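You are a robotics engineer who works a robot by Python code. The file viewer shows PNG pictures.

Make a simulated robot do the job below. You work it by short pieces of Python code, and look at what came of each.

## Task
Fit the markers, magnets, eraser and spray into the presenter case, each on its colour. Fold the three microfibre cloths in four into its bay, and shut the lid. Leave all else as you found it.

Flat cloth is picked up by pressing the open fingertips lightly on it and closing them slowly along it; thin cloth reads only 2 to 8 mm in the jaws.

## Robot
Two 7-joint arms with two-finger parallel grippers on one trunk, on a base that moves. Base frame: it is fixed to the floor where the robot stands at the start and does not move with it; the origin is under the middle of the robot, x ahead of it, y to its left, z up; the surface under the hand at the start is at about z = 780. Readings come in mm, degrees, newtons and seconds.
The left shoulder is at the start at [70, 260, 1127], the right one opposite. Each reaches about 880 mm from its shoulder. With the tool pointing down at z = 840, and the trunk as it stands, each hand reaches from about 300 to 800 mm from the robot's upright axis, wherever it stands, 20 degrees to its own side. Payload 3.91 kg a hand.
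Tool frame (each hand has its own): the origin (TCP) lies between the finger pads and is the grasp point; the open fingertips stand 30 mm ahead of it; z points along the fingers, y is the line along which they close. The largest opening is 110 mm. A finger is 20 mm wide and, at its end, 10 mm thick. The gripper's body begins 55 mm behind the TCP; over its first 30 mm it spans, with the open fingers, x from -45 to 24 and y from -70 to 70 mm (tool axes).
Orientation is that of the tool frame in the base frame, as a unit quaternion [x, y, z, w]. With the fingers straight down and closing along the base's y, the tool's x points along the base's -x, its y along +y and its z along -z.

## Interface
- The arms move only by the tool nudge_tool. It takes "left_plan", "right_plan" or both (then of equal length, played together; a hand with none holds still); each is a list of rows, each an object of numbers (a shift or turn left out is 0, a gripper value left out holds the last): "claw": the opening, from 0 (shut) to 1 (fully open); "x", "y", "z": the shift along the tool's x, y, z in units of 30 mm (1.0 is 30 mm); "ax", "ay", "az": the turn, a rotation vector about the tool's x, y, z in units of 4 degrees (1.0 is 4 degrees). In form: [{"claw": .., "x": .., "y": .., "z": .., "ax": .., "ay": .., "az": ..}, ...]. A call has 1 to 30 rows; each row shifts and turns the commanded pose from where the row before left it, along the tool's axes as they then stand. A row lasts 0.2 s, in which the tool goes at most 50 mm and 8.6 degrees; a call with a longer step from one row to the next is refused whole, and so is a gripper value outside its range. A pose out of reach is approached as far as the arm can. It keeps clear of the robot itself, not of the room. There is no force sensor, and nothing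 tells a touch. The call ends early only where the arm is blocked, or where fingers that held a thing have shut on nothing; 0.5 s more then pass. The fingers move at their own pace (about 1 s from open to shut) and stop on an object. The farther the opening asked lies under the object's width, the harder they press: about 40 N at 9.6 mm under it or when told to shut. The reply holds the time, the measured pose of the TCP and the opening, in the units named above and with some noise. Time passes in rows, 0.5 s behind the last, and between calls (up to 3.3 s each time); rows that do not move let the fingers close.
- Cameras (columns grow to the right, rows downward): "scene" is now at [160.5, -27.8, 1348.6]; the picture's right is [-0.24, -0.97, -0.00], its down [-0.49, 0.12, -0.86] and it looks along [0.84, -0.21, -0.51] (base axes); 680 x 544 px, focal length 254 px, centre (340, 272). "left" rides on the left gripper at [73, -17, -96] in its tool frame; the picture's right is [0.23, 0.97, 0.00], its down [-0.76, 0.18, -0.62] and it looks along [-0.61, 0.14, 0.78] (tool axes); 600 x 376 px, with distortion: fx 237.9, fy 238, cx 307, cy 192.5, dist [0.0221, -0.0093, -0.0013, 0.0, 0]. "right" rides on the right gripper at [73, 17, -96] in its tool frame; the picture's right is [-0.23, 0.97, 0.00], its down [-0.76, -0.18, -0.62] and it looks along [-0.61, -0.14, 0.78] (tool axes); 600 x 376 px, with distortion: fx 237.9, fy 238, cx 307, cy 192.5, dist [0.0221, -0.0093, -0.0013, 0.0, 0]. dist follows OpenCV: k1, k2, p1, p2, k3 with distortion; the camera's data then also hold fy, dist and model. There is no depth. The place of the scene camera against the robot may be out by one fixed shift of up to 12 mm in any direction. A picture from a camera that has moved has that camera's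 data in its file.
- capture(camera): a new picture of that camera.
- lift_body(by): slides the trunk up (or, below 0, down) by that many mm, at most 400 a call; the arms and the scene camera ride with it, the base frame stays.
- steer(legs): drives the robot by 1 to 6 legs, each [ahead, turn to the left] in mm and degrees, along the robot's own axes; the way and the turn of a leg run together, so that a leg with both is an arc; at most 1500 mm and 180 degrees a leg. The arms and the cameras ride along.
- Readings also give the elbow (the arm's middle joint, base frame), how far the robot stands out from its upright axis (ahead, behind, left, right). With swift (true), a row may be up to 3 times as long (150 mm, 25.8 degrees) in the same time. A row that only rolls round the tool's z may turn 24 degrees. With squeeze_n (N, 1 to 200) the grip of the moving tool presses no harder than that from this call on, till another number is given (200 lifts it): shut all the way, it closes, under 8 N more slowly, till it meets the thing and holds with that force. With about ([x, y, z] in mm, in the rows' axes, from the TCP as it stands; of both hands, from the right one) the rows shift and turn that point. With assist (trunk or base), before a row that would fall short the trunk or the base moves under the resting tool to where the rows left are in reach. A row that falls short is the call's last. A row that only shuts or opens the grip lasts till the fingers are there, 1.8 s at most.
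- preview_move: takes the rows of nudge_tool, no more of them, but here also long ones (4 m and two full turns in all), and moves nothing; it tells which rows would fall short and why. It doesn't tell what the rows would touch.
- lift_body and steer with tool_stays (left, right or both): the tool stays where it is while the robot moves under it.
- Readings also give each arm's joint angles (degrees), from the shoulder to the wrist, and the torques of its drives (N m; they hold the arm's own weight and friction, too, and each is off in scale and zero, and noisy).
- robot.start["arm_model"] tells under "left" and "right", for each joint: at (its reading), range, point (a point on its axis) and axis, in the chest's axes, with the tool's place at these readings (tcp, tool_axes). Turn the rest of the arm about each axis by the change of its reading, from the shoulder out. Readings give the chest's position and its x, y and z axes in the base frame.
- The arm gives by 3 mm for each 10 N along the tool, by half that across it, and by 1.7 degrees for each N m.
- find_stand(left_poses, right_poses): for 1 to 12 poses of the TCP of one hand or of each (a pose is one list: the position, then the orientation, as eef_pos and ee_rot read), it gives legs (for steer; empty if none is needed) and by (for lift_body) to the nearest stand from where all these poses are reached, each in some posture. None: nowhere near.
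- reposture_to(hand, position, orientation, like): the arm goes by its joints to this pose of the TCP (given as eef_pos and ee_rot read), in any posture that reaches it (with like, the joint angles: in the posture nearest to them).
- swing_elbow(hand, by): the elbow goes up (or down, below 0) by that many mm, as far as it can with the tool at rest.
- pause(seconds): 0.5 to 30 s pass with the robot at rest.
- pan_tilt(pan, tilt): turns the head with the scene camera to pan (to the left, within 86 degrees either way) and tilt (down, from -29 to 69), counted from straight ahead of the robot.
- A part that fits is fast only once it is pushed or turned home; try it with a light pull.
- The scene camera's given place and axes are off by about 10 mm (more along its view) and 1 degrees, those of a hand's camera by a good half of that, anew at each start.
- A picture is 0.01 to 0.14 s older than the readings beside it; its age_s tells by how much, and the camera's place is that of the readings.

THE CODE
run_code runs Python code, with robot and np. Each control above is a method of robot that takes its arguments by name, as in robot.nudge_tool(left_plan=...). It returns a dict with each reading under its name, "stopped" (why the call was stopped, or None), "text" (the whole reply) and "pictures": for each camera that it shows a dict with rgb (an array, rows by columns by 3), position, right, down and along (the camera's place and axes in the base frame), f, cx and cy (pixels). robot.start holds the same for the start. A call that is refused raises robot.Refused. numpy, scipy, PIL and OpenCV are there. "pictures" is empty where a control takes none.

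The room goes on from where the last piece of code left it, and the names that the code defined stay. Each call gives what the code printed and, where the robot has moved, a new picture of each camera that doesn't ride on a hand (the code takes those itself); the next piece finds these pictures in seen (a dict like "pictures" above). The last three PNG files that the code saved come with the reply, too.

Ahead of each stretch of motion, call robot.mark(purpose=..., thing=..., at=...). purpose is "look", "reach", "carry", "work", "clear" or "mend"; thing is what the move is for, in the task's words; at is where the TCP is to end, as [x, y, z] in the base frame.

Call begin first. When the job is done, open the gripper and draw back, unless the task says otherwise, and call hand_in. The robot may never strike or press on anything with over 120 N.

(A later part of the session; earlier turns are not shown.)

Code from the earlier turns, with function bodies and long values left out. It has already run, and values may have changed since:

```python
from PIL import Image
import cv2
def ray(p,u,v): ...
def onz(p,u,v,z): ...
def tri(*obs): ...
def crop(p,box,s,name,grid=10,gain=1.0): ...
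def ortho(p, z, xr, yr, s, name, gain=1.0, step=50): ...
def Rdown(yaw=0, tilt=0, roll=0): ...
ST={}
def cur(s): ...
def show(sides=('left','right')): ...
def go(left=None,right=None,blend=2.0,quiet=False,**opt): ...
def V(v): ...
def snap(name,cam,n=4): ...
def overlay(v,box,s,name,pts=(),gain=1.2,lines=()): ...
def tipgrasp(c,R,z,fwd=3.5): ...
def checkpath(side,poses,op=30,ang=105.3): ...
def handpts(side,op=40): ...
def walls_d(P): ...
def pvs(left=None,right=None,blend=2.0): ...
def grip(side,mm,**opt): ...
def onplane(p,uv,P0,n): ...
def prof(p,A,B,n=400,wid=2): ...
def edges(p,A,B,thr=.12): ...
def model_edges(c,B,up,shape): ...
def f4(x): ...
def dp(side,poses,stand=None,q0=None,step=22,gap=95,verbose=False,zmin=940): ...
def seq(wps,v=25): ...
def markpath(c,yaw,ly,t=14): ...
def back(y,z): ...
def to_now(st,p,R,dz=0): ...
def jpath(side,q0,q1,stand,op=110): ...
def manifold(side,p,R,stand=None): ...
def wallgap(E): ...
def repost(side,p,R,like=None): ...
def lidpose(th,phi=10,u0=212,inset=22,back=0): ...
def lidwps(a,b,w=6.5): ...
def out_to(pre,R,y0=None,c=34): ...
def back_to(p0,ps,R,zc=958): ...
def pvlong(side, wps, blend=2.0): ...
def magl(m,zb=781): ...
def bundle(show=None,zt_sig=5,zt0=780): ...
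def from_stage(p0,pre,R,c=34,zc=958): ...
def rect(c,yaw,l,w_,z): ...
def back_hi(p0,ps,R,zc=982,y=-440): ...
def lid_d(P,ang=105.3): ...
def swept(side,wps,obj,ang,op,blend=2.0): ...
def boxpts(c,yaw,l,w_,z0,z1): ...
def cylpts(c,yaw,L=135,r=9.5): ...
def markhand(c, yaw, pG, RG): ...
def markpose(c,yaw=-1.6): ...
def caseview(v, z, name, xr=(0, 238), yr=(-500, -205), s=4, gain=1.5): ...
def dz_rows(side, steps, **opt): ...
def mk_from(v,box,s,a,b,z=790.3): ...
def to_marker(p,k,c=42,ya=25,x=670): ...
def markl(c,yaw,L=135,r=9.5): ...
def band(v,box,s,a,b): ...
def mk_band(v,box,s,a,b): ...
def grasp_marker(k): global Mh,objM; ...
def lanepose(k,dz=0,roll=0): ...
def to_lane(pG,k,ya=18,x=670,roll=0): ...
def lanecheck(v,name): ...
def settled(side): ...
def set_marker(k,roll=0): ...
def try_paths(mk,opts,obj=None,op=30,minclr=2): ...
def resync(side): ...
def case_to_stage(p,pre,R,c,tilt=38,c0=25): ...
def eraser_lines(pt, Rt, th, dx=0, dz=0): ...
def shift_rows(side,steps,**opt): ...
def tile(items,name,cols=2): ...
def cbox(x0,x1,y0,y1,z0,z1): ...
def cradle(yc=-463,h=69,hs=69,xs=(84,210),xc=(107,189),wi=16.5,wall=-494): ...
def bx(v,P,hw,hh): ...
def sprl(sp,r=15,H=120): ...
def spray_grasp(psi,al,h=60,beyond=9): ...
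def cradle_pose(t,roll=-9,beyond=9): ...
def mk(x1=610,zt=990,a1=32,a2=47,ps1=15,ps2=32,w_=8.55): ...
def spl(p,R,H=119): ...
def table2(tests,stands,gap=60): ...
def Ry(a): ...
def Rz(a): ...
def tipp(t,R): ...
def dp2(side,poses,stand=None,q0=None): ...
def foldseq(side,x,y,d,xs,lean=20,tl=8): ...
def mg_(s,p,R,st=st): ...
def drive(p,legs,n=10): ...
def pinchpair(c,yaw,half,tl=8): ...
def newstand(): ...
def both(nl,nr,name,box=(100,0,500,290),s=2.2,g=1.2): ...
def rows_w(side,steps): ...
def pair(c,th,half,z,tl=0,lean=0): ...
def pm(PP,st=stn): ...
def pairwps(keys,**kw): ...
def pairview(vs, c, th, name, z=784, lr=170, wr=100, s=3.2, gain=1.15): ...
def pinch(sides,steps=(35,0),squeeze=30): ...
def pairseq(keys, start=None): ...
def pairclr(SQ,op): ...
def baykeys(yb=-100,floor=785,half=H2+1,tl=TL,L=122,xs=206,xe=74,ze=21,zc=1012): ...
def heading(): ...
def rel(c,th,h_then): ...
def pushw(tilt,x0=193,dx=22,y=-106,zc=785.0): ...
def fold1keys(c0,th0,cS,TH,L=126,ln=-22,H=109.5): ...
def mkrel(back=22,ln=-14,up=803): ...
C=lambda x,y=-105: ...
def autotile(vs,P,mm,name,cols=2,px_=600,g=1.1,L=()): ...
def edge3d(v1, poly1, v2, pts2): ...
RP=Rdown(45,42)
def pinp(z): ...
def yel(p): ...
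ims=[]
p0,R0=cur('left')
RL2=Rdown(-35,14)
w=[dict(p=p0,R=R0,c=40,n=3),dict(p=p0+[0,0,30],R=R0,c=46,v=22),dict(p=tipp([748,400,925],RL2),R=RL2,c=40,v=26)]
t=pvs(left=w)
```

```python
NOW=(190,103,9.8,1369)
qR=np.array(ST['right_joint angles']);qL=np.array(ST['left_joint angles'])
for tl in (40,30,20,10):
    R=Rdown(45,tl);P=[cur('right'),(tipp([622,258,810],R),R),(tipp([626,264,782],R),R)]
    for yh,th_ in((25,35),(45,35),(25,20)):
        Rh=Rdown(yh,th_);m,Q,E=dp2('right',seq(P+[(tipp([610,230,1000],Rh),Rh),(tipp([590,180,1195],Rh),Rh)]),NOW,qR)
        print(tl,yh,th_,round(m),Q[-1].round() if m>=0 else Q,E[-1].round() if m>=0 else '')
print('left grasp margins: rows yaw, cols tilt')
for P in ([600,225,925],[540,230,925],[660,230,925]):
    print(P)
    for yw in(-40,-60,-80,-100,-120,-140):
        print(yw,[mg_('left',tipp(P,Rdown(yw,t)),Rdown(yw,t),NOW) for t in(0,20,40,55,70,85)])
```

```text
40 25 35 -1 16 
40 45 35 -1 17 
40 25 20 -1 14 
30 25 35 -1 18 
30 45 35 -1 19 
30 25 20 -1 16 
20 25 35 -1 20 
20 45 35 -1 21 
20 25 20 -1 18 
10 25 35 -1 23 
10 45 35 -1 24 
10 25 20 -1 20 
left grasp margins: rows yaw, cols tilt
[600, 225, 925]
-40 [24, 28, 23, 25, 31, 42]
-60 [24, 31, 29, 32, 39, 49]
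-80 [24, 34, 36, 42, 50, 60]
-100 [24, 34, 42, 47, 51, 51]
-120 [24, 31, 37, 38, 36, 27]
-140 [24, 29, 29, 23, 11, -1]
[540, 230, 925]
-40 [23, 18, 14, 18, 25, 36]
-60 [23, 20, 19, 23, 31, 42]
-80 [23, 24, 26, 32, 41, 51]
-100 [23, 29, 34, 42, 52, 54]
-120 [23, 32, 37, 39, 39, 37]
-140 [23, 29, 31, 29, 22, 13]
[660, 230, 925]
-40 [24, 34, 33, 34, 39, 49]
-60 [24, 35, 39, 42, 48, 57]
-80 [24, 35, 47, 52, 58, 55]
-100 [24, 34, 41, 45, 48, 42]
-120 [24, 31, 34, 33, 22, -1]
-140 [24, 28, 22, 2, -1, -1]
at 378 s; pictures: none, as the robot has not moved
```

```python
def segs(side,p,R,stand=NOW,k=5):
    Q,E,W,mg=manifold(side,p,R,stand);ok=(E[:,2]>850)&(Q[:,1]<100)
    Q,E,mg=Q[ok],E[ok],mg[ok];o=np.argsort(Q[:,2]);
    for i in o[np.linspace(0,len(o)-1,min(k,len(o))).astype(int)]: print('   ',Q[i].round(),E[i].round(),round(mg[i]))
for tip,yw,tl in (([626,264,782],45,30),([626,264,782],45,10),([610,230,1000],45,35),([590,180,1195],45,35),([590,180,1195],45,60),([590,180,1195],70,45),([590,100,1195],45,45)):
    print(tip,yw,tl);R=Rdown(yw,tl);segs('right',tipp(tip,R),R)
```

```text
[626, 264, 782] 45 30
    [  72.  -16. -146.   79.  -22.  -35.  149.] [ 610.   37. 1233.] 1
    [  54.    0. -111.   78.  -29.  -47.  110.] [ 595.  -64. 1139.] 23
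    [ 31.   5. -77.  79. -20. -57.  65.] [ 504. -109. 1049.] 28
    [ 11.  -4. -50.  80.   5. -61.  11.] [ 384.  -76. 1004.] 19
    [ -1. -23. -25.  78.  24. -55. -38.] [ 298.   18. 1024.] 0
[626, 264, 782] 45 10
    [  74.  -23. -145.   64.  -35.   -4.  151.] [ 593.   73. 1250.] 0
    [  58.  -11. -106.   58.  -56.  -27.  120.] [ 589.   10. 1170.] 12
    [ 40.  -8. -66.  57. -60. -57.  86.] [ 532.  -20. 1091.] 15
    [ 22. -11. -43.  66. -28. -78.  37.] [ 445.  -22. 1037.] 12
    [ 14. -23. -37.  63.  41. -75. -35.] [ 383.   38. 1044.] 0
[610, 230, 1000] 45 35
    [  90.   -4. -117.  118.  -61.  -47.  172.] [ 664.  -24. 1355.] 0
    [  80.    0. -104.  117.  -75.  -50.  168.] [ 664.  -52. 1293.] 4
    [ 30.   5. -75. 119.  51. -98.  -5.] [ 496. -112. 1043.] 17
    [ 11.  -4. -43. 120.  -8. -96.  17.] [ 388.  -78. 1004.] 19
    [  3. -23. -16. 118. -63. -99.  37.] [ 324.   20. 1025.] 0
[590, 180, 1195] 45 35
    [ 148.  -13. -135.  139.  -19.  -25. -172.] [ 492.   -4. 1668.] 0
    [ 141.   -6. -125.  139.  -35.  -25. -170.] [ 539.  -34. 1646.] 2
    [ 132.   -1. -114.  140.  -50.  -24. -168.] [ 583.  -56. 1611.] 4
    [ 122.    2. -103.  140.  -66.  -22. -166.] [ 620.  -69. 1565.] 4
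    [ 110.    3.  -90.  141.  -84.  -20. -165.] [ 652.  -71. 1501.] 0
[590, 180, 1195] 45 60
[590, 180, 1195] 70 45
    [ 136.    4. -145.  141.    4.  -33.  134.] [ 581. -105. 1625.] 2
    [ 127.   14. -129.  142.  -18.  -33.  138.] [ 619. -156. 1579.] 2
    [ 113.   21. -108.  142.  -42.  -31.  143.] [ 654. -189. 1505.] 2
    [101.  22. -90. 143. -61. -30. 146.] [ 673. -195. 1438.] 1
    [ 85.  19. -68. 144. -84. -26. 149.] [ 681. -176. 1351.] 0
[590, 100, 1195] 45 45
at 378 s; pictures: none, as the robot has not moved
```

```python
R=Rdown(45,28);P=[cur('right'),(tipp([622,258,810],R),R),(tipp([626,264,782],R),R)]
for tip in ([620,260,1165],[680,220,1165],[700,280,1165],[560,300,1165],[720,160,1165]):
  for yh,th_ in((25,0),(25,15),(45,0),(45,15),(45,28),(75,15)):
    Rh=Rdown(yh,th_);mid=[(626+tip[0])/2,(264+tip[1])/2,975]
    m,Q,E=dp2('right',seq(P+[(tipp(mid,Rh),Rh),(tipp(tip,Rh),Rh)]),NOW,qR)
    print(tip,yh,th_,mg_('right',tipp(tip,Rh),Rh,NOW),round(m),Q[-1].round() if m>=0 else Q,E[-1].round() if m>=0 else '')
```

```text
[620, 260, 1165] 25 0 4 -1 22 
[620, 260, 1165] 25 15 7 -1 16 
[620, 260, 1165] 45 0 10 9 [ 113.  -12. -103.   88.  -73.   23.  155.] [ 617.   22. 1506.]
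[620, 260, 1165] 45 15 6 7 [107.  -6. -93. 104. -77.   1. 165.] [ 644.  -14. 1478.]
[620, 260, 1165] 45 28 -1 -1 21 
[620, 260, 1165] 75 15 21 20 [ 112.   -2. -102.  104.  -61.    8.  134.] [ 643.  -41. 1505.]
[680, 220, 1165] 25 0 7 7 [ 111.   -6. -104.   84.  -76.   23.  164.] [ 638.  -16. 1496.]
[680, 220, 1165] 25 15 5 -1 17 
[680, 220, 1165] 45 0 16 13 [ 116.   -7. -112.   86.  -66.   28.  148.] [ 625.  -12. 1522.]
[680, 220, 1165] 45 15 15 15 [ 111.    2. -102.  102.  -68.    5.  156.] [ 651.  -64. 1500.]
[680, 220, 1165] 45 28 10 10 [104.   7. -94. 113. -73. -15. 161.] [ 669.  -93. 1460.]
[680, 220, 1165] 75 15 27 24 [ 115.    5. -110.  101.  -55.   13.  125.] [ 648.  -83. 1518.]
[700, 280, 1165] 25 0 5 6 [ 110.  -17. -109.   62.  -77.   29.  154.] [ 608.   55. 1483.]
[700, 280, 1165] 25 15 4 3 [106. -10. -97.  81. -80.   3. 167.] [ 635.   13. 1469.]
[700, 280, 1165] 45 0 5 6 [ 110.  -17. -109.   62.  -77.   29.  134.] [ 608.   55. 1483.]
[700, 280, 1165] 45 15 16 16 [ 111.   -7. -104.   86.  -67.    9.  150.] [ 636.   -7. 1494.]
[700, 280, 1165] 45 28 16 16 [106.  -1. -99.  99. -67. -11. 156.] [ 655.  -42. 1470.]
[700, 280, 1165] 75 15 19 20 [ 109.   -3. -103.   84.  -64.   14.  117.] [ 647.  -29. 1483.]
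[560, 300, 1165] 25 0 2 -1 18 
[560, 300, 1165] 25 15 4 -1 16 
[560, 300, 1165] 45 0 4 4 [110. -19. -95.  87. -80.  20. 161.] [ 600.   64. 1486.]
[560, 300, 1165] 45 15 -1 -1 21 
[560, 300, 1165] 45 28 3 -1 19 
[560, 300, 1165] 75 15 13 13 [108. -10. -93. 104. -70.   4. 141.] [ 632.   11. 1483.]
[720, 160, 1165] 25 0 11 10 [ 113.    2. -110.   87.  -72.   24.  159.] [ 649.  -68. 1508.]
[720, 160, 1165] 25 15 3 1 [106.   9. -97. 102. -80.   0. 169.] [ 667. -106. 1473.]
[720, 160, 1165] 45 0 23 17 [ 119.    0. -121.   90.  -60.   29.  144.] [ 632.  -58. 1540.]
[720, 160, 1165] 45 15 21 20 [ 115.   10. -111.  105.  -61.    7.  150.] [ 651. -120. 1519.]
[720, 160, 1165] 45 28 18 18 [ 107.   17. -101.  116.  -65.  -13.  153.] [ 668. -163. 1475.]
[720, 160, 1165] 75 15 31 27 [ 116.   13. -114.  102.  -53.   14.  117.] [ 651. -138. 1520.]
at 378 s; pictures: none, as the robot has not moved
```

```python
resync('right')
p0,R0=cur('right');print(p0,pinp(781.9-3.5),pinp(781.9))
# the commanded pose is 3.5 mm under the contact: plan from it
ST['right_eef_pos']=(pinp(781.9-3.5)).tolist();ST['right_ee_rot']=RP.as_quat().tolist()
RQ=Rdown(45,22)
w=[dict(p=pinp(795),R=RP,v=10),dict(p=tipp([626,262,822],RQ),R=RQ,c=48,v=20,w=6)]
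t=pvs(right=w);print(t)
if 'every row' in t:
    robot.mark(purpose='reach',thing='yellow microfibre cloth',at=tipp([628,264,782],RQ).round().tolist())
    go(right=w)
    snap('R90','right',4);snap('S41','scene',4)
    crop(V('R90'),(150,20,470,260),5,'a.png',gain=1.2,grid=10)
    ortho(V('R90'),783,(570,720),(200,350),6,'b.png',gain=1.2,step=10)
```

```text
Traceback (most recent call last):
  File "code207", line 3, in <module>
    p0,R0=cur('right');print(p0,pinp(781.9-3.5),pinp(781.9))
                                ~~~~^^^^^^^^^^^
  File "code190", line 4, in pinp
    def pinp(z): return tipp([*(ct[:2]+10*np.cos(a)*hd[:2]),z+10*np.sin(a)],RP)
                                       ~~~~~~~~~~~~^~~~~~~
ValueError: operands could not be broadcast together with shapes (800,1040,3) (2,)
at 378 s; pictures: none, as the robot has not moved
```

```python
a=np.radians(42)
p0,R0=cur('right');print(p0,pinp(781.9-3.5),pinp(781.9))
ST['right_eef_pos']=(pinp(781.9-3.5)).tolist();ST['right_ee_rot']=RP.as_quat().tolist()
RQ=Rdown(45,22)
w=[dict(p=pinp(795),R=RP,v=10),dict(p=tipp([626,262,822],RQ),R=RQ,c=48,v=20,w=6)]
t=pvs(right=w);print(t)
if 'every row' in t:
    robot.mark(purpose='reach',thing='yellow microfibre cloth',at=tipp([628,264,782],RQ).round().tolist())
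    go(right=w)
    snap('R90','right',4);snap('S41','scene',4)
    crop(V('R90'),(150,20,470,260),5,'a.png',gain=1.2,grid=10)
    _=ortho(V('R90'),783,(570,720),(200,350),6,'b.png',gain=1.2,step=10)
```

```text
[606.33690848 242.05508228 810.6885559 ] [605.87175491 241.49617884 807.38565083] [605.87175491 241.49617884 810.88565083]
7 every row is in reach
right rows 7 miss [-0.6, -1.1, -1.0] 0.32
right p [617.5, 253.0, 848.8] z [0.266, 0.27, -0.925] y [-0.708, 0.706, 0.002] open 47.9 
   q [23.5, -1.4, -52.8, 82.0, -38.1, -72.5, 57.8] el [464.0, -79.0, 1030.0] 
   tq [17.24, -10.52, 1.6, 5.3, 0.43, 0.21, 0.05]
t 380.0 base [192.2, 101.8, 9.7] chest [190.7, 103.2, 1369.0] stopped None
at 380 s; pictures: scene, a.png, b.png
```

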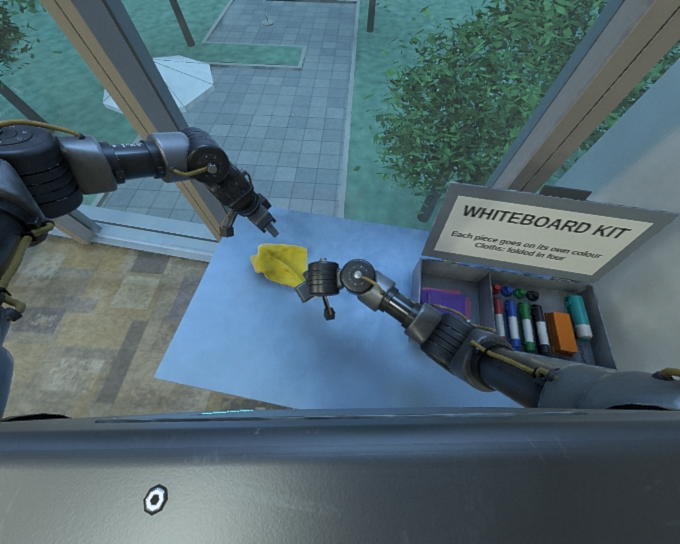

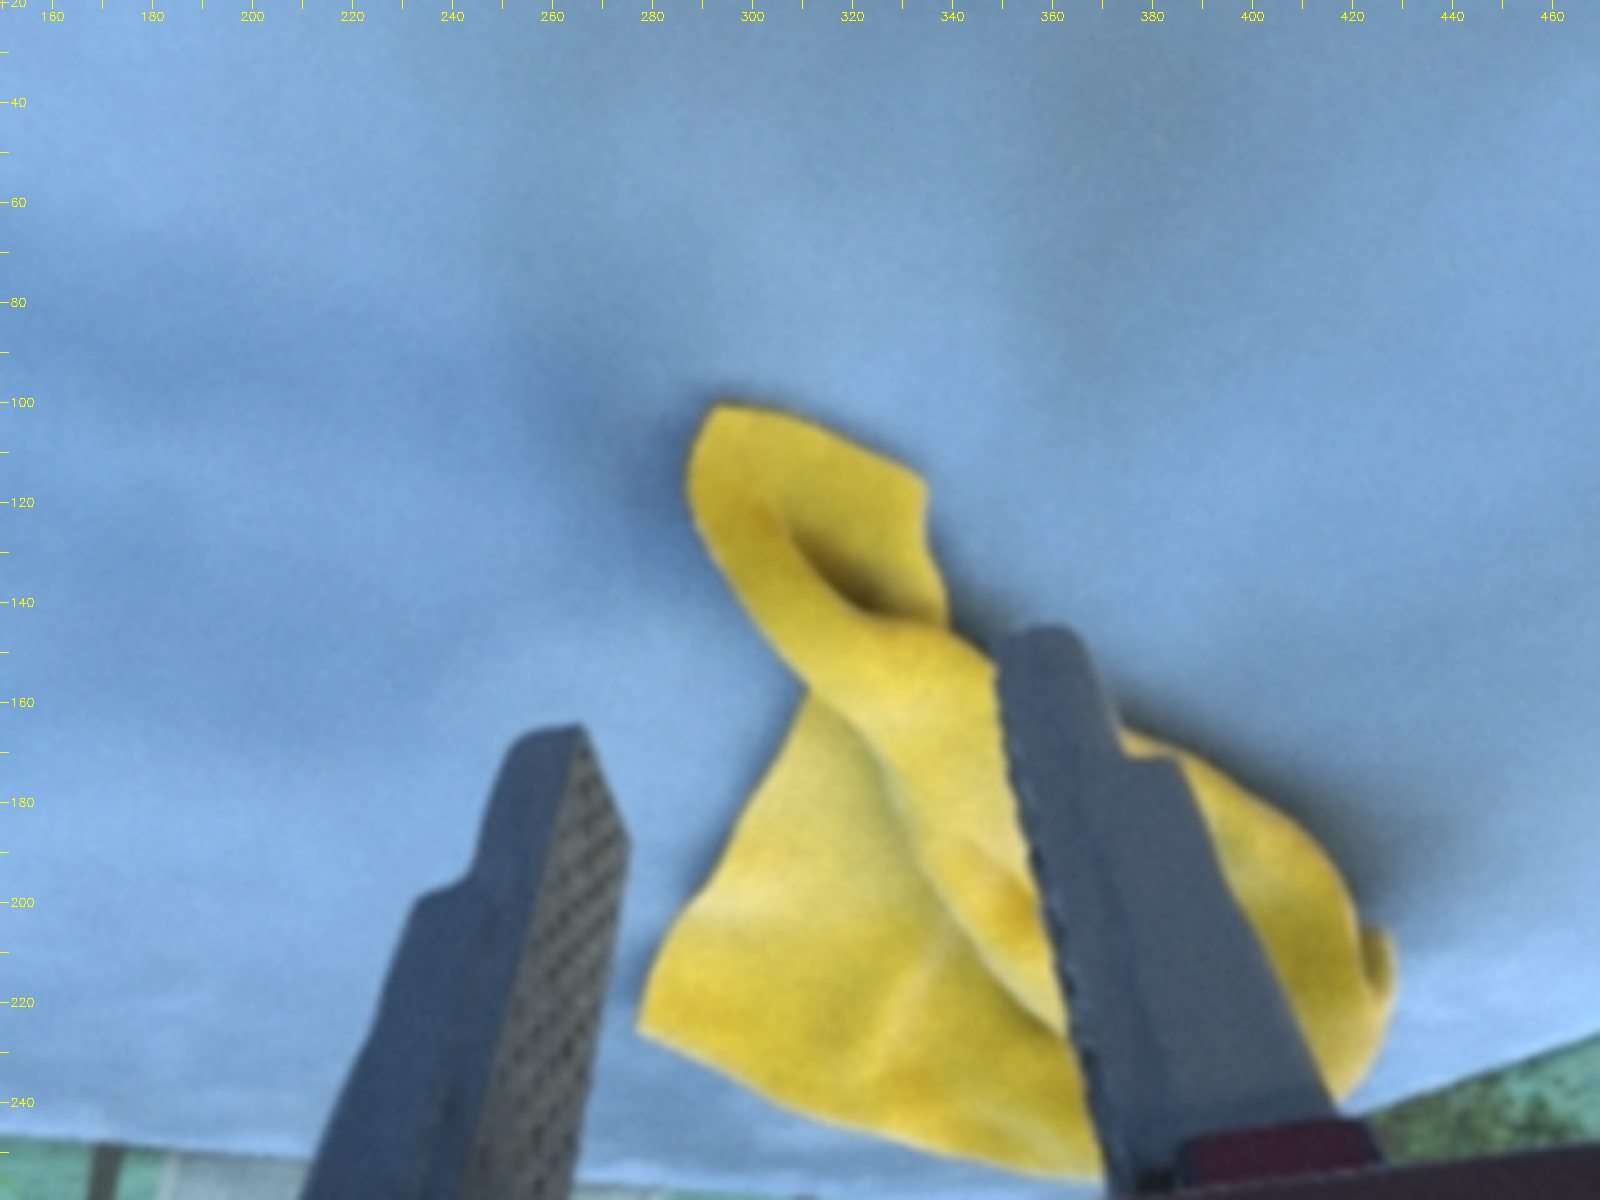

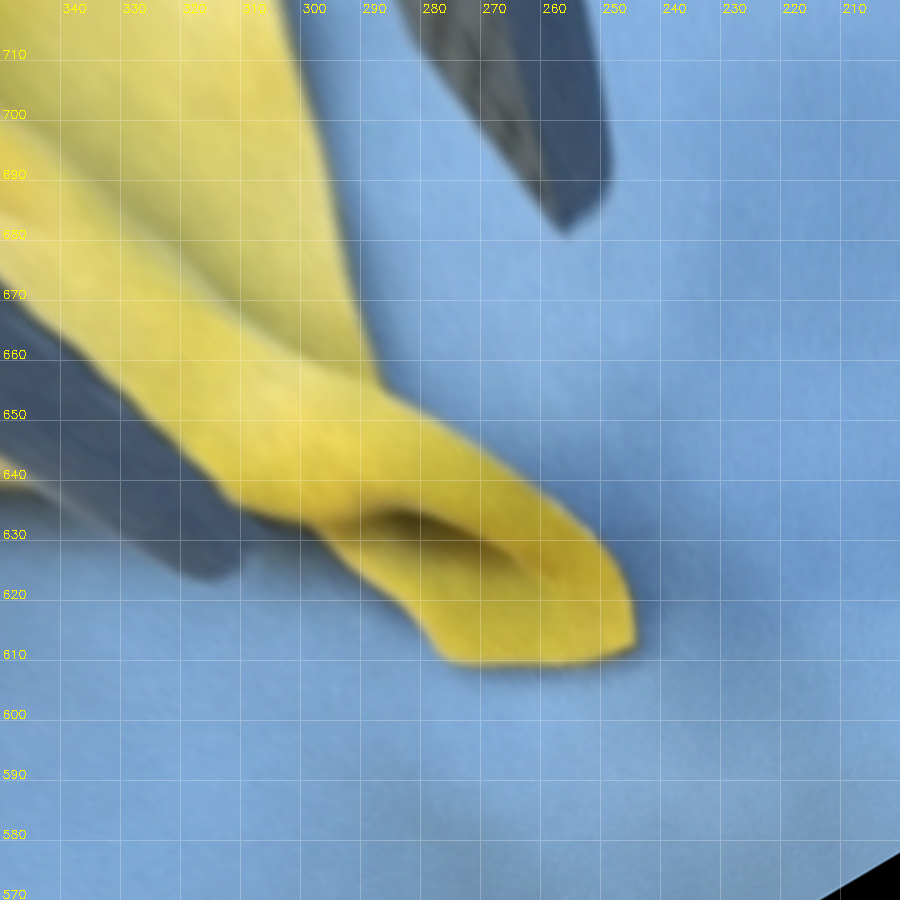

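```python
resync('right')
RQ=Rdown(49,22)
w=[dict(p=tipp([624.5,261,796],RQ),R=RQ,v=16),dict(p=tipp([624.5,261,783.2],RQ),R=RQ,v=8)]
t=pvs(right=w);print(t)
if 'every row' in t:
    robot.mark(purpose='reach',thing='yellow microfibre cloth',at=w[-1]['p'].round().tolist())
    go(right=w,quiet=True)
    snap('R91','right',2)
    pinch(['right'],steps=(24,0))
    snap('R92','right',3)
    tile([('R91',(200,80,420,260),4,1.2),('R92',(200,80,420,260),4,1.2)],'a.png')
    show(('right',))
```

```text
6 every row is in reach
right rows 6 miss [1.2, 0.3, 1.0] 0.41
pinch {'right': (2.4, [617.5, 252.4, 812.0])} None 1.9
right p [617.5, 252.4, 812.0] z [0.243, 0.28, -0.929] y [-0.757, 0.653, -0.001] open 2.4 
   q [25.6, -0.3, -58.4, 75.3, -33.4, -64.3, 53.9] el [475.0, -83.0, 1035.0] 
   tq [15.55, -8.07, 1.47, 4.34, 0.2, 0.22, 0.02]
t 383.4 base [192.2, 101.8, 9.7] chest [190.3, 102.7, 1369.0] stopped None
at 384 s; pictures: scene, _t.png, a.png
```

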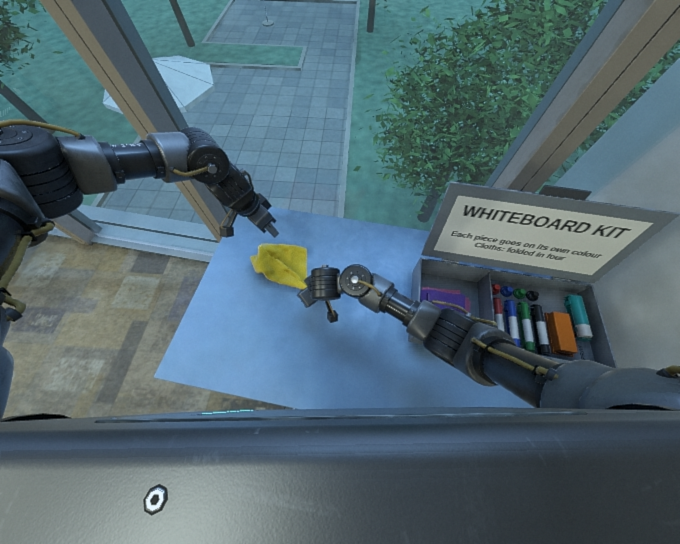

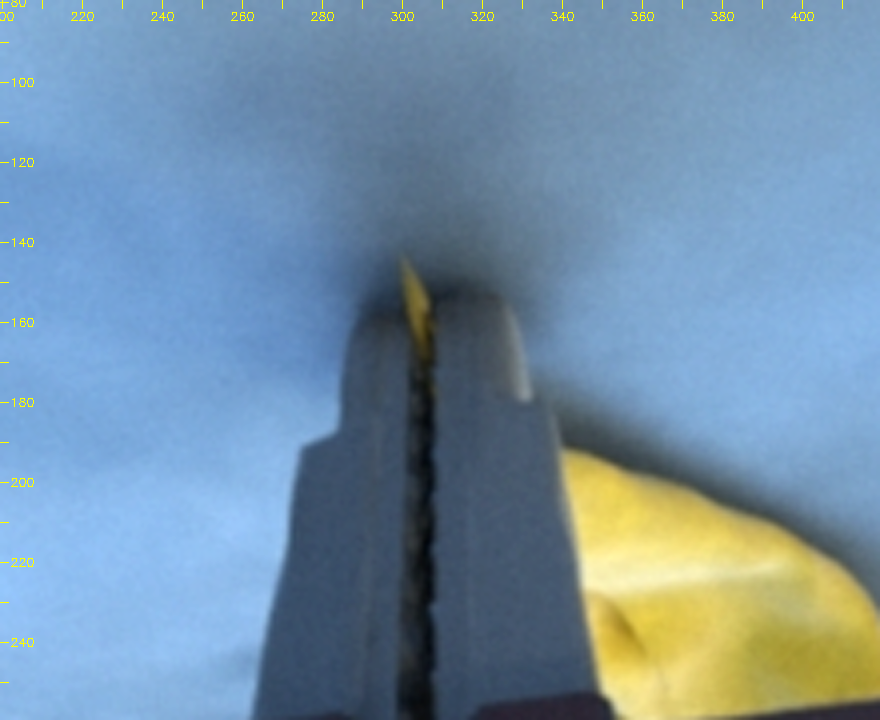

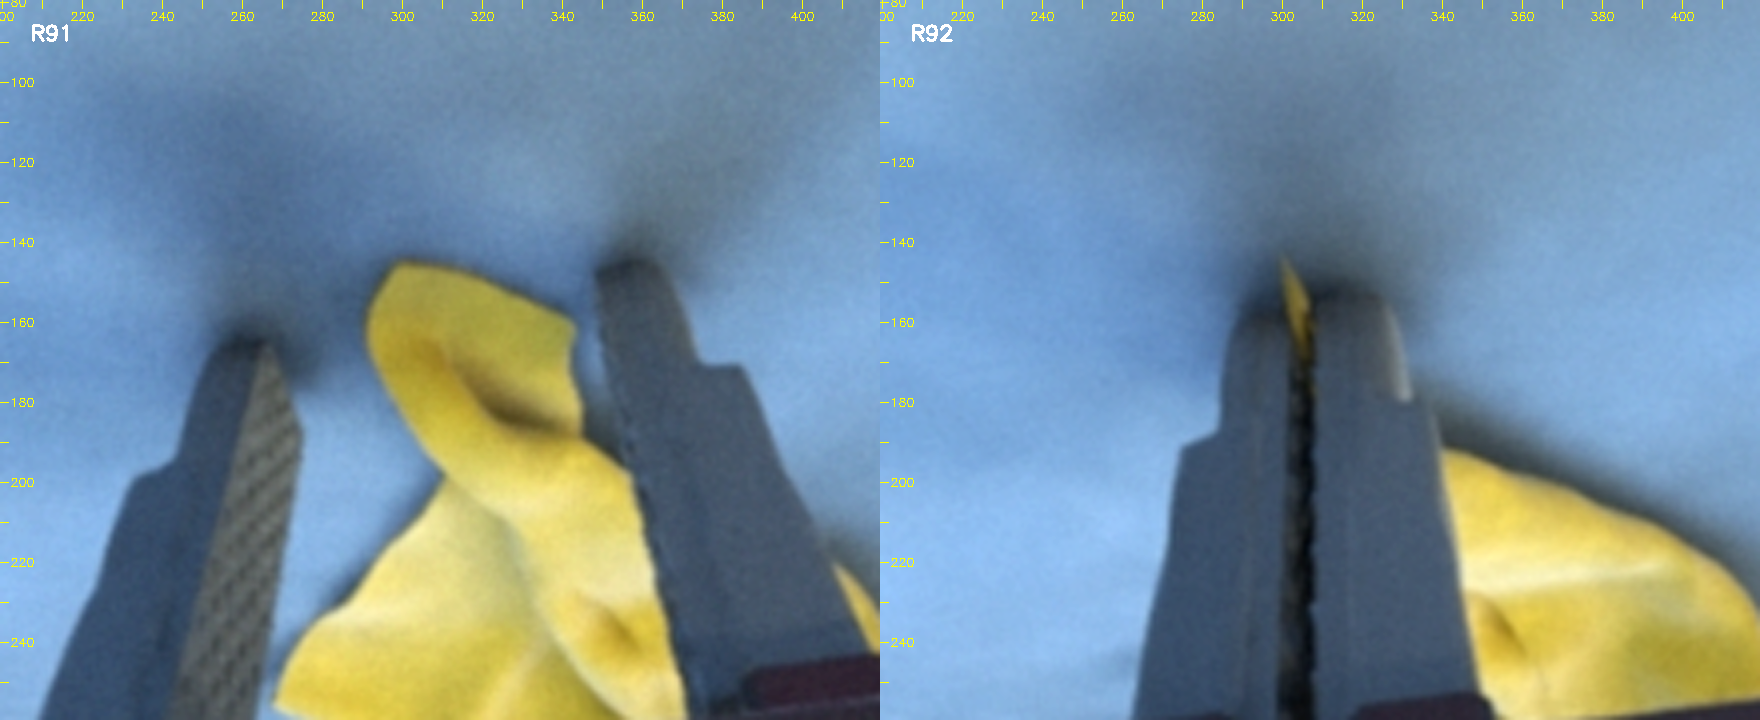

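```python
resync('right');resync('left')
qR=np.array(ST['right_joint angles']);qL=np.array(ST['left_joint angles'])
RH=Rdown(85,14)
wr=[dict(p=tipp([640,268,850],Rdown(56,20)),R=Rdown(56,20),v=26),dict(p=tipp([680,240,1010],Rdown(76,14)),R=Rdown(76,14),v=32),dict(p=tipp([690,190,1190],RH),R=RH,v=32)]
RLp=Rdown(-85,66)
wl=[dict(p=tipp([680,430,960],RLp),R=RLp,v=30,w=6,c=56)]
print(pvs(left=wl,right=wr))
m,Q,E=dp2('right',seq([cur('right')]+[(w['p'],w['R']) for w in wr]),NOW,qR);print(m,Q[::3].round() if m>=0 else Q)
m,Q,E=dp2('left',seq([cur('left')]+[(w['p'],w['R']) for w in wl]),NOW,qL);print(m,Q[::3].round() if m>=0 else Q)
```

```text
16 every row is in reach
22.672823342645295 [[  35.    1.  -72.   74.  -42.  -57.   75.]
 [  47.    1.  -81.   76.  -55.  -50.   94.]
 [  68.   -0.  -98.   83.  -61.  -30.  113.]
 [  83.    0. -106.   89.  -60.  -14.  116.]
 [  95.    2. -108.   93.  -59.   -2.  114.]
 [ 107.    5. -111.   99.  -56.    8.  115.]
 [ 117.    8. -112.  101.  -53.   17.  113.]]
33.51580680351904 [[  84.   27. -113.   83.  -49.   -5.  100.]
 [  81.   32. -110.   85.  -47.   -5.   93.]
 [  81.   38. -111.   87.  -37.    2.   82.]
 [  78.   43. -111.   87.  -29.   11.   71.]
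 [  76.   46. -110.   83.  -24.   23.   61.]
 [  70.   47. -104.   78.  -25.   36.   49.]
 [  66.   46. -100.   69.  -29.   50.   36.]
 [  65.   45. -100.   65.  -31.   58.   30.]]
at 384 s; pictures: scene
```

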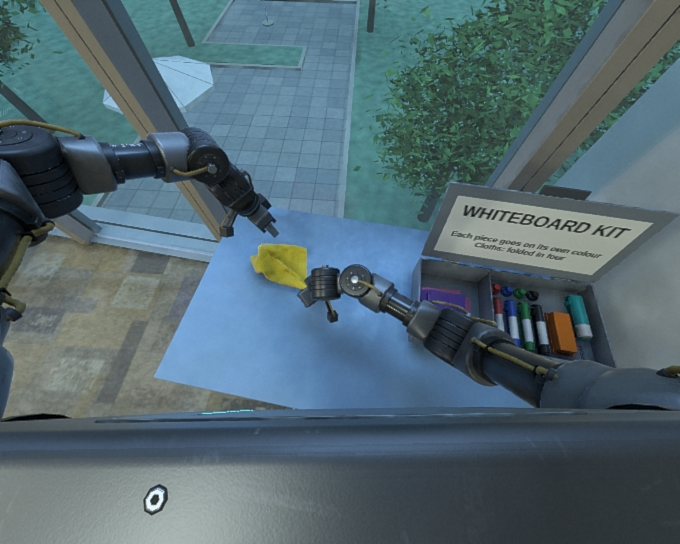

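```python
robot.mark(purpose='work',thing='yellow microfibre cloth',at=wr[-1]['p'].round().tolist())
go(left=wl,right=wr)
snap('L57','left',3);snap('R93','right',3);snap('S42','scene',3)
crop(V('S42'),(230,130,430,330),5,'a.png',gain=1.2,grid=10)
Image.fromarray(cv2.resize(np.vstack([V('L57')['rgb'][::-1,::-1],V('R93')['rgb'][::-1,::-1]]),None,fx=2,fy=2,interpolation=cv2.INTER_CUBIC)).save('b.png')
```

```text
left rows 16 miss [-0.1, 0.5, 0.1] 0.08
right rows 16 miss [2.1, -0.1, -0.7] 0.33
left p [677.5, 457.8, 972.3] z [0.078, -0.91, -0.407] y [0.996, 0.086, -0.0] open 56.3 
   q [68.1, 44.9, -107.6, 66.2, -19.8, 58.8, 37.4] el [433.0, 659.0, 1253.0] 
   tq [20.5, 2.9, 6.31, 0.87, 0.93, 0.66, 0.08]
right p [691.5, 182.7, 1218.4] z [0.016, 0.244, -0.97] y [-0.996, 0.088, 0.005] open 2.4 
   q [109.8, 10.7, -98.1, 99.5, -68.2, 14.8, 107.8] el [663.0, -119.0, 1493.0] 
   tq [25.62, 1.62, 7.81, -1.97, 0.31, -0.07, -0.02]
t 388.5 base [192.2, 101.8, 9.8] chest [191.0, 103.0, 1369.7] stopped None
at 390 s; pictures: scene, a.png, b.png
```

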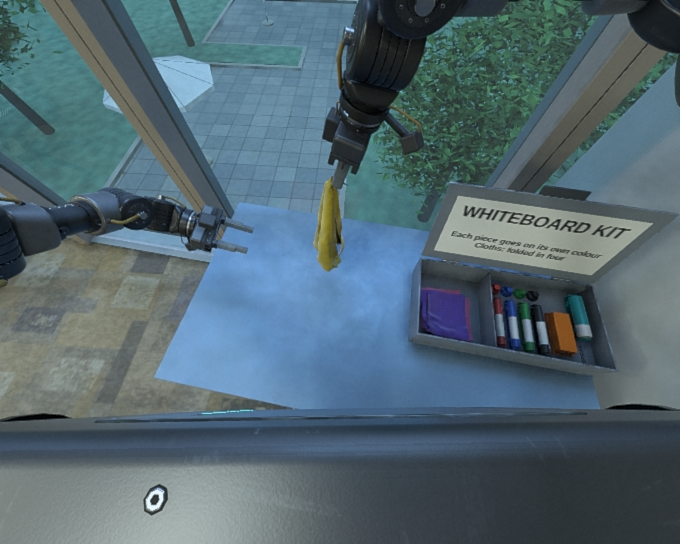

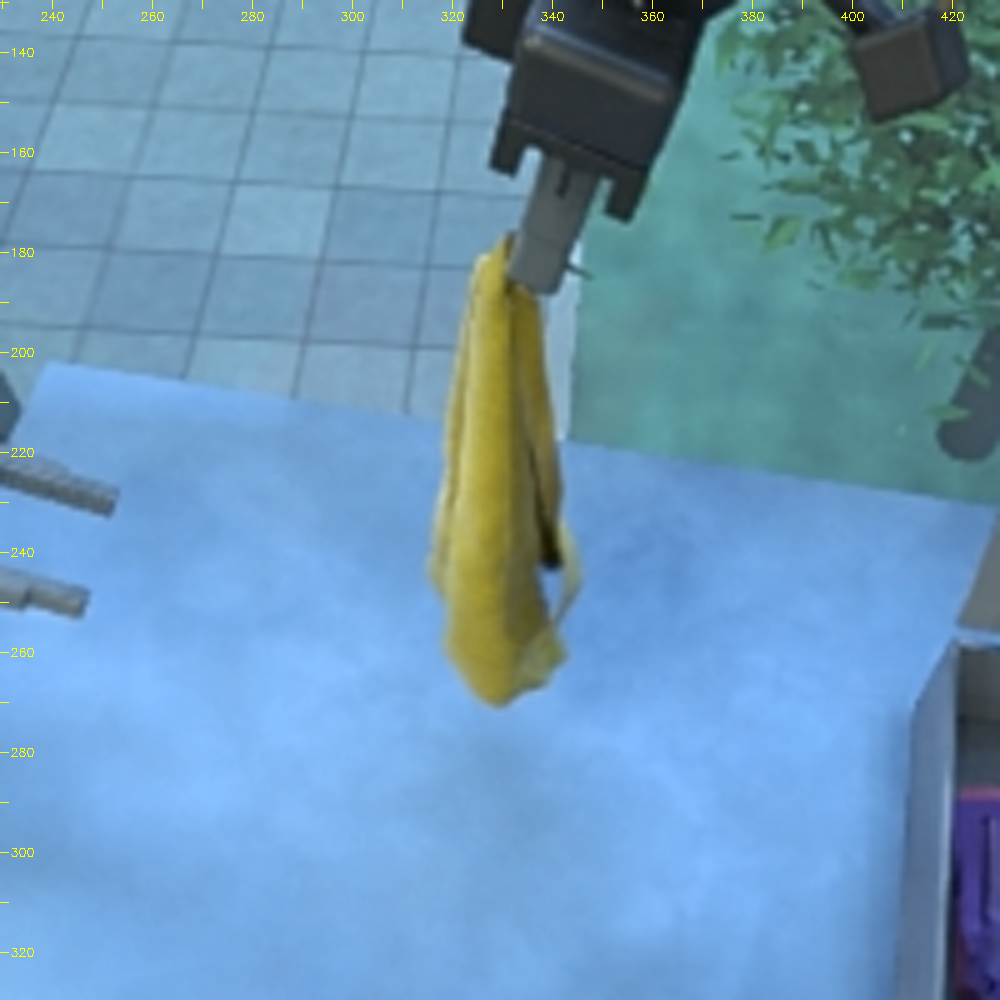

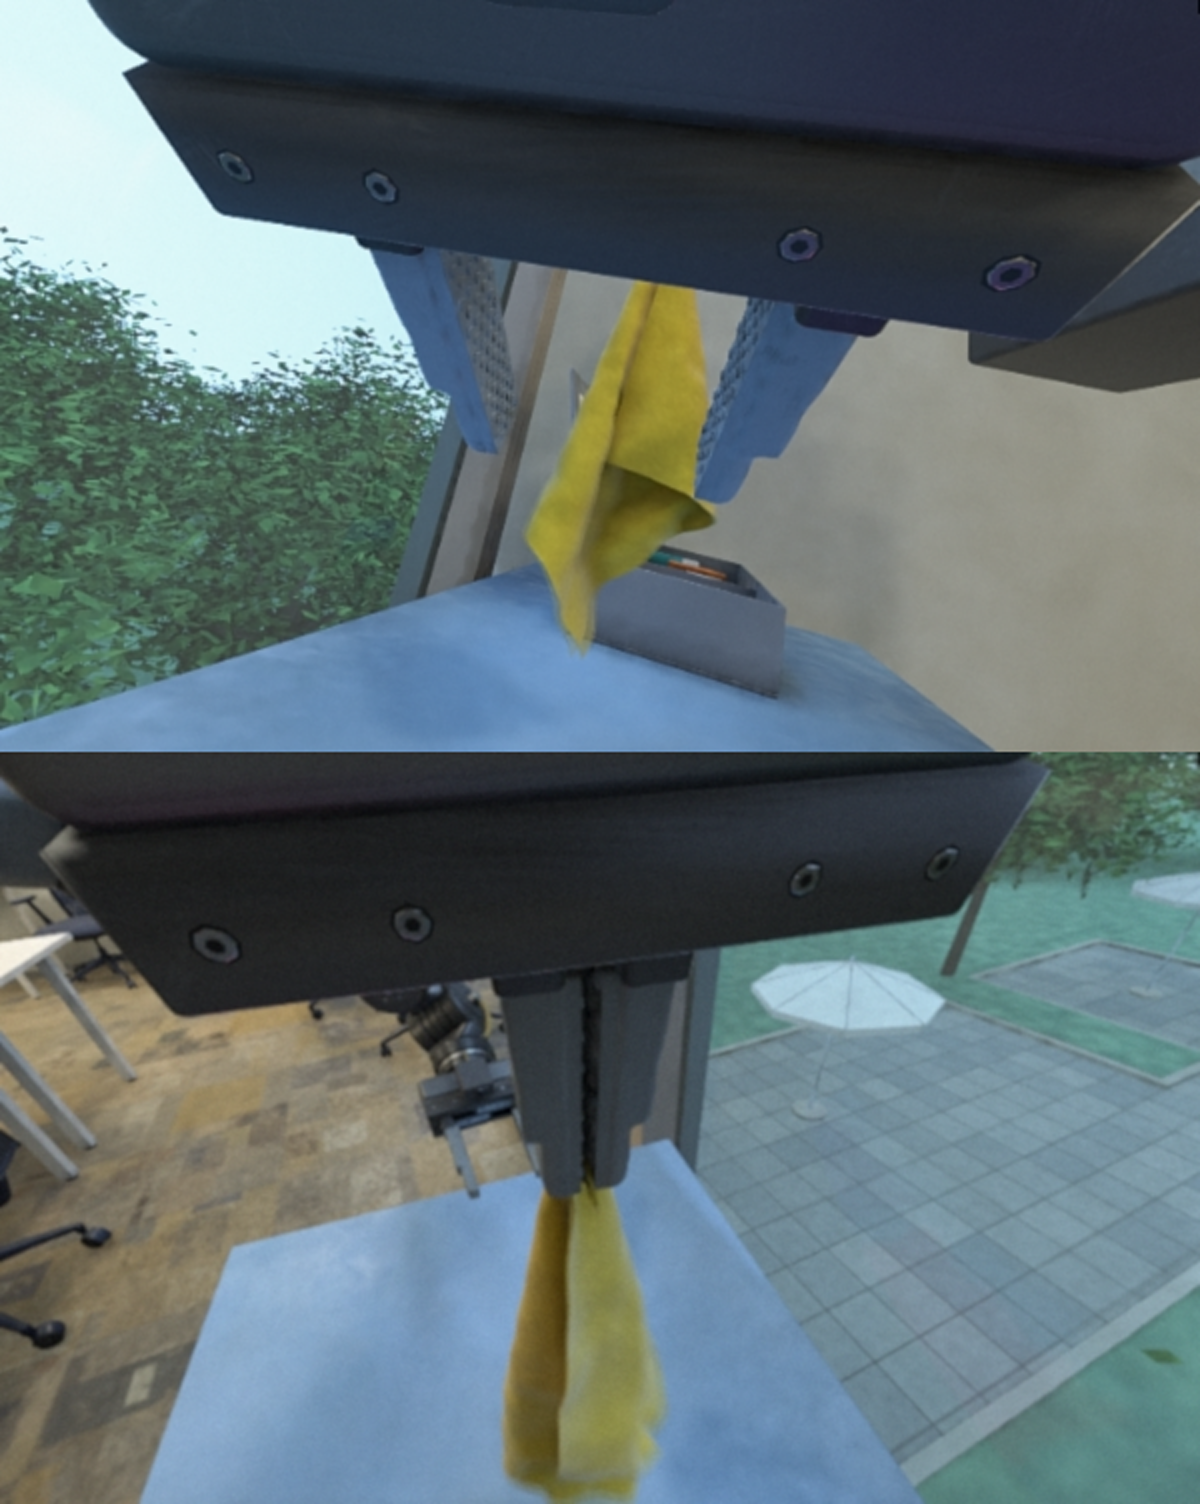

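```python
snap('L58','left',3);snap('R94','right',3);snap('S43','scene',4)
crop(V('S43'),(295,165,365,285),10,'a.png',gain=1.3,grid=5)
crop(V('L58'),(220,30,360,250),6,'b.png',gain=1.2,grid=10)
crop(V('R94'),(240,0,370,180),7,'c.png',gain=1.3,grid=10)
```

```text
at 391 s; pictures: a.png, b.png, c.png
```

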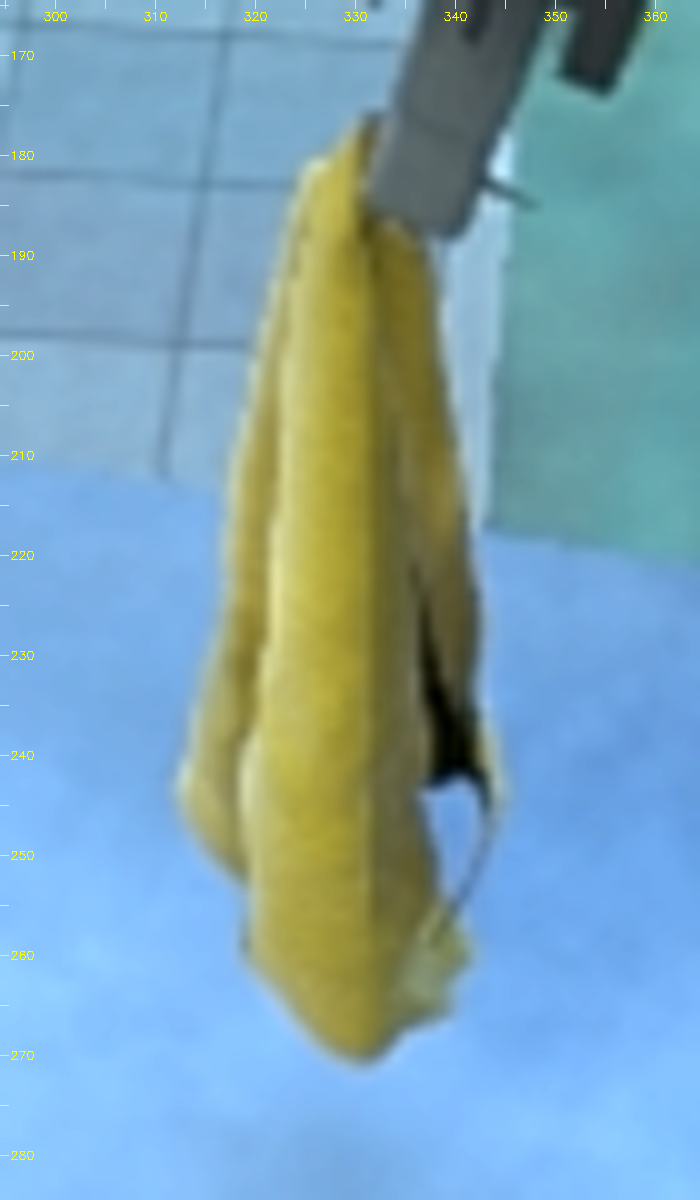

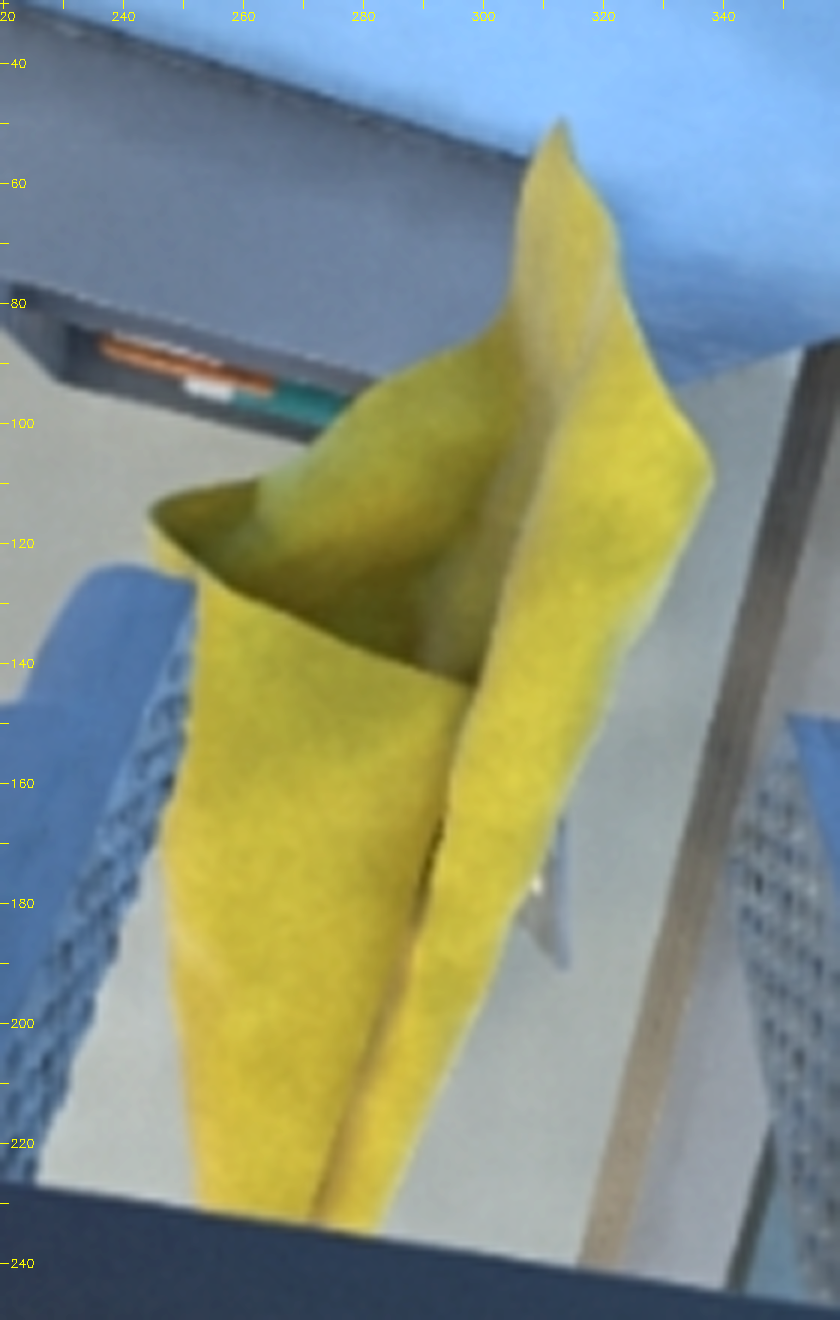

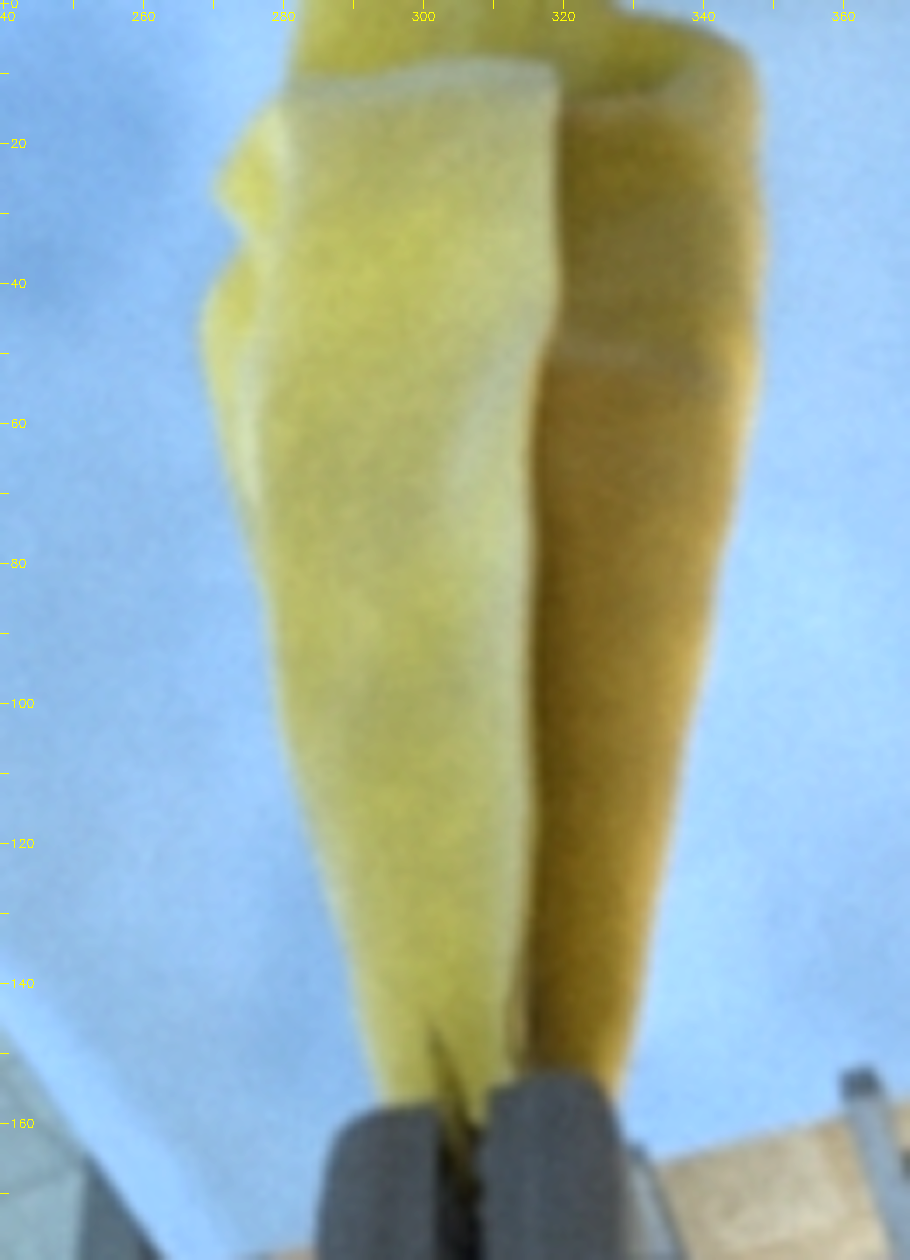

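```python
S=V('S43');Ll=V('L58');Rr=V('R94')
print('cams',S['position'].round(),np.round(Ll['position']),np.round(Rr['position']))
print('Cb',tri((Rr,319,9),(S,338,257)))
print('near fold',tri((Ll,245,115),(S,330,270)),tri((Ll,245,115),(Rr,346,8)))
print('far fold',tri((Ll,338,108),(S,312,244)),tri((Ll,338,108),(Rr,268,46)),tri((Ll,338,108),(Rr,270,27)),tri((Ll,338,108),(S,342,243)))
print('F',tri((Ll,313,49),(S,342,260)),tri((Ll,313,49),(S,339,266)),tri((Ll,313,49),(Rr,270,27)))
print('Ca?',tri((Ll,298,144),(S,319,243)),tri((Ll,298,144),(S,319,260)),tri((Ll,298,144),(S,319,253)))
print('right fold',tri((Rr,280,12),(S,344,244)))
def epi(vfrom,px,vto,box,s,name,zs=(800,1000)):
    o,d=ray(V(vfrom),*px);return np.array([o+d*t for t in np.linspace(150,900,40)])
Ls=[epi('L58',px,None,None,None,None) for px in [(298,144),(338,108),(245,115),(313,49),(322,70),(305,80)]]
overlay('S43',(295,215,365,285),14,'a.png',gain=1.3,lines=Ls)
overlay('R94',(240,0,370,90),9,'b.png',gain=1.3,lines=[l[(np.abs(l[:,1]-200)<90)] for l in Ls])
```

```text
cams [ 325.  130. 1540.] [655. 574. 948.] [ 664.   84. 1291.]
Cb (array([663.4, 182.9, 962.5]), [2.4, 2.4])
near fold (array([631.6, 201.2, 945.7]), [0.1, 0.1]) (array([631.6, 195.1, 945.7]), [0.3, 0.3])
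far fold (array([736.5, 275.8, 909.4]), [7.8, 7.8]) (array([752.9, 217.9, 905.1]), [7.5, 7.5]) (array([749. , 200.9, 901.6]), [16.2, 16.2]) (array([761.9, 188.9, 899.3]), [8.2, 8.2])
F (array([719.7, 182.4, 837. ]), [8.3, 8.3]) (array([710. , 188.9, 833.9]), [1.9, 1.9]) (array([725.8, 209.7, 843.9]), [17.4, 17.4])
Ca? (array([704.4, 244.2, 964.8]), [5.2, 5.2]) (array([684.4, 241.8, 953.3]), [28.3, 28.3]) (array([692.9, 242.9, 957.7]), [18.7, 18.7])
right fold (array([706.7, 172.4, 961.5]), [3.5, 3.5])
at 391 s; pictures: a.png, b.png
```

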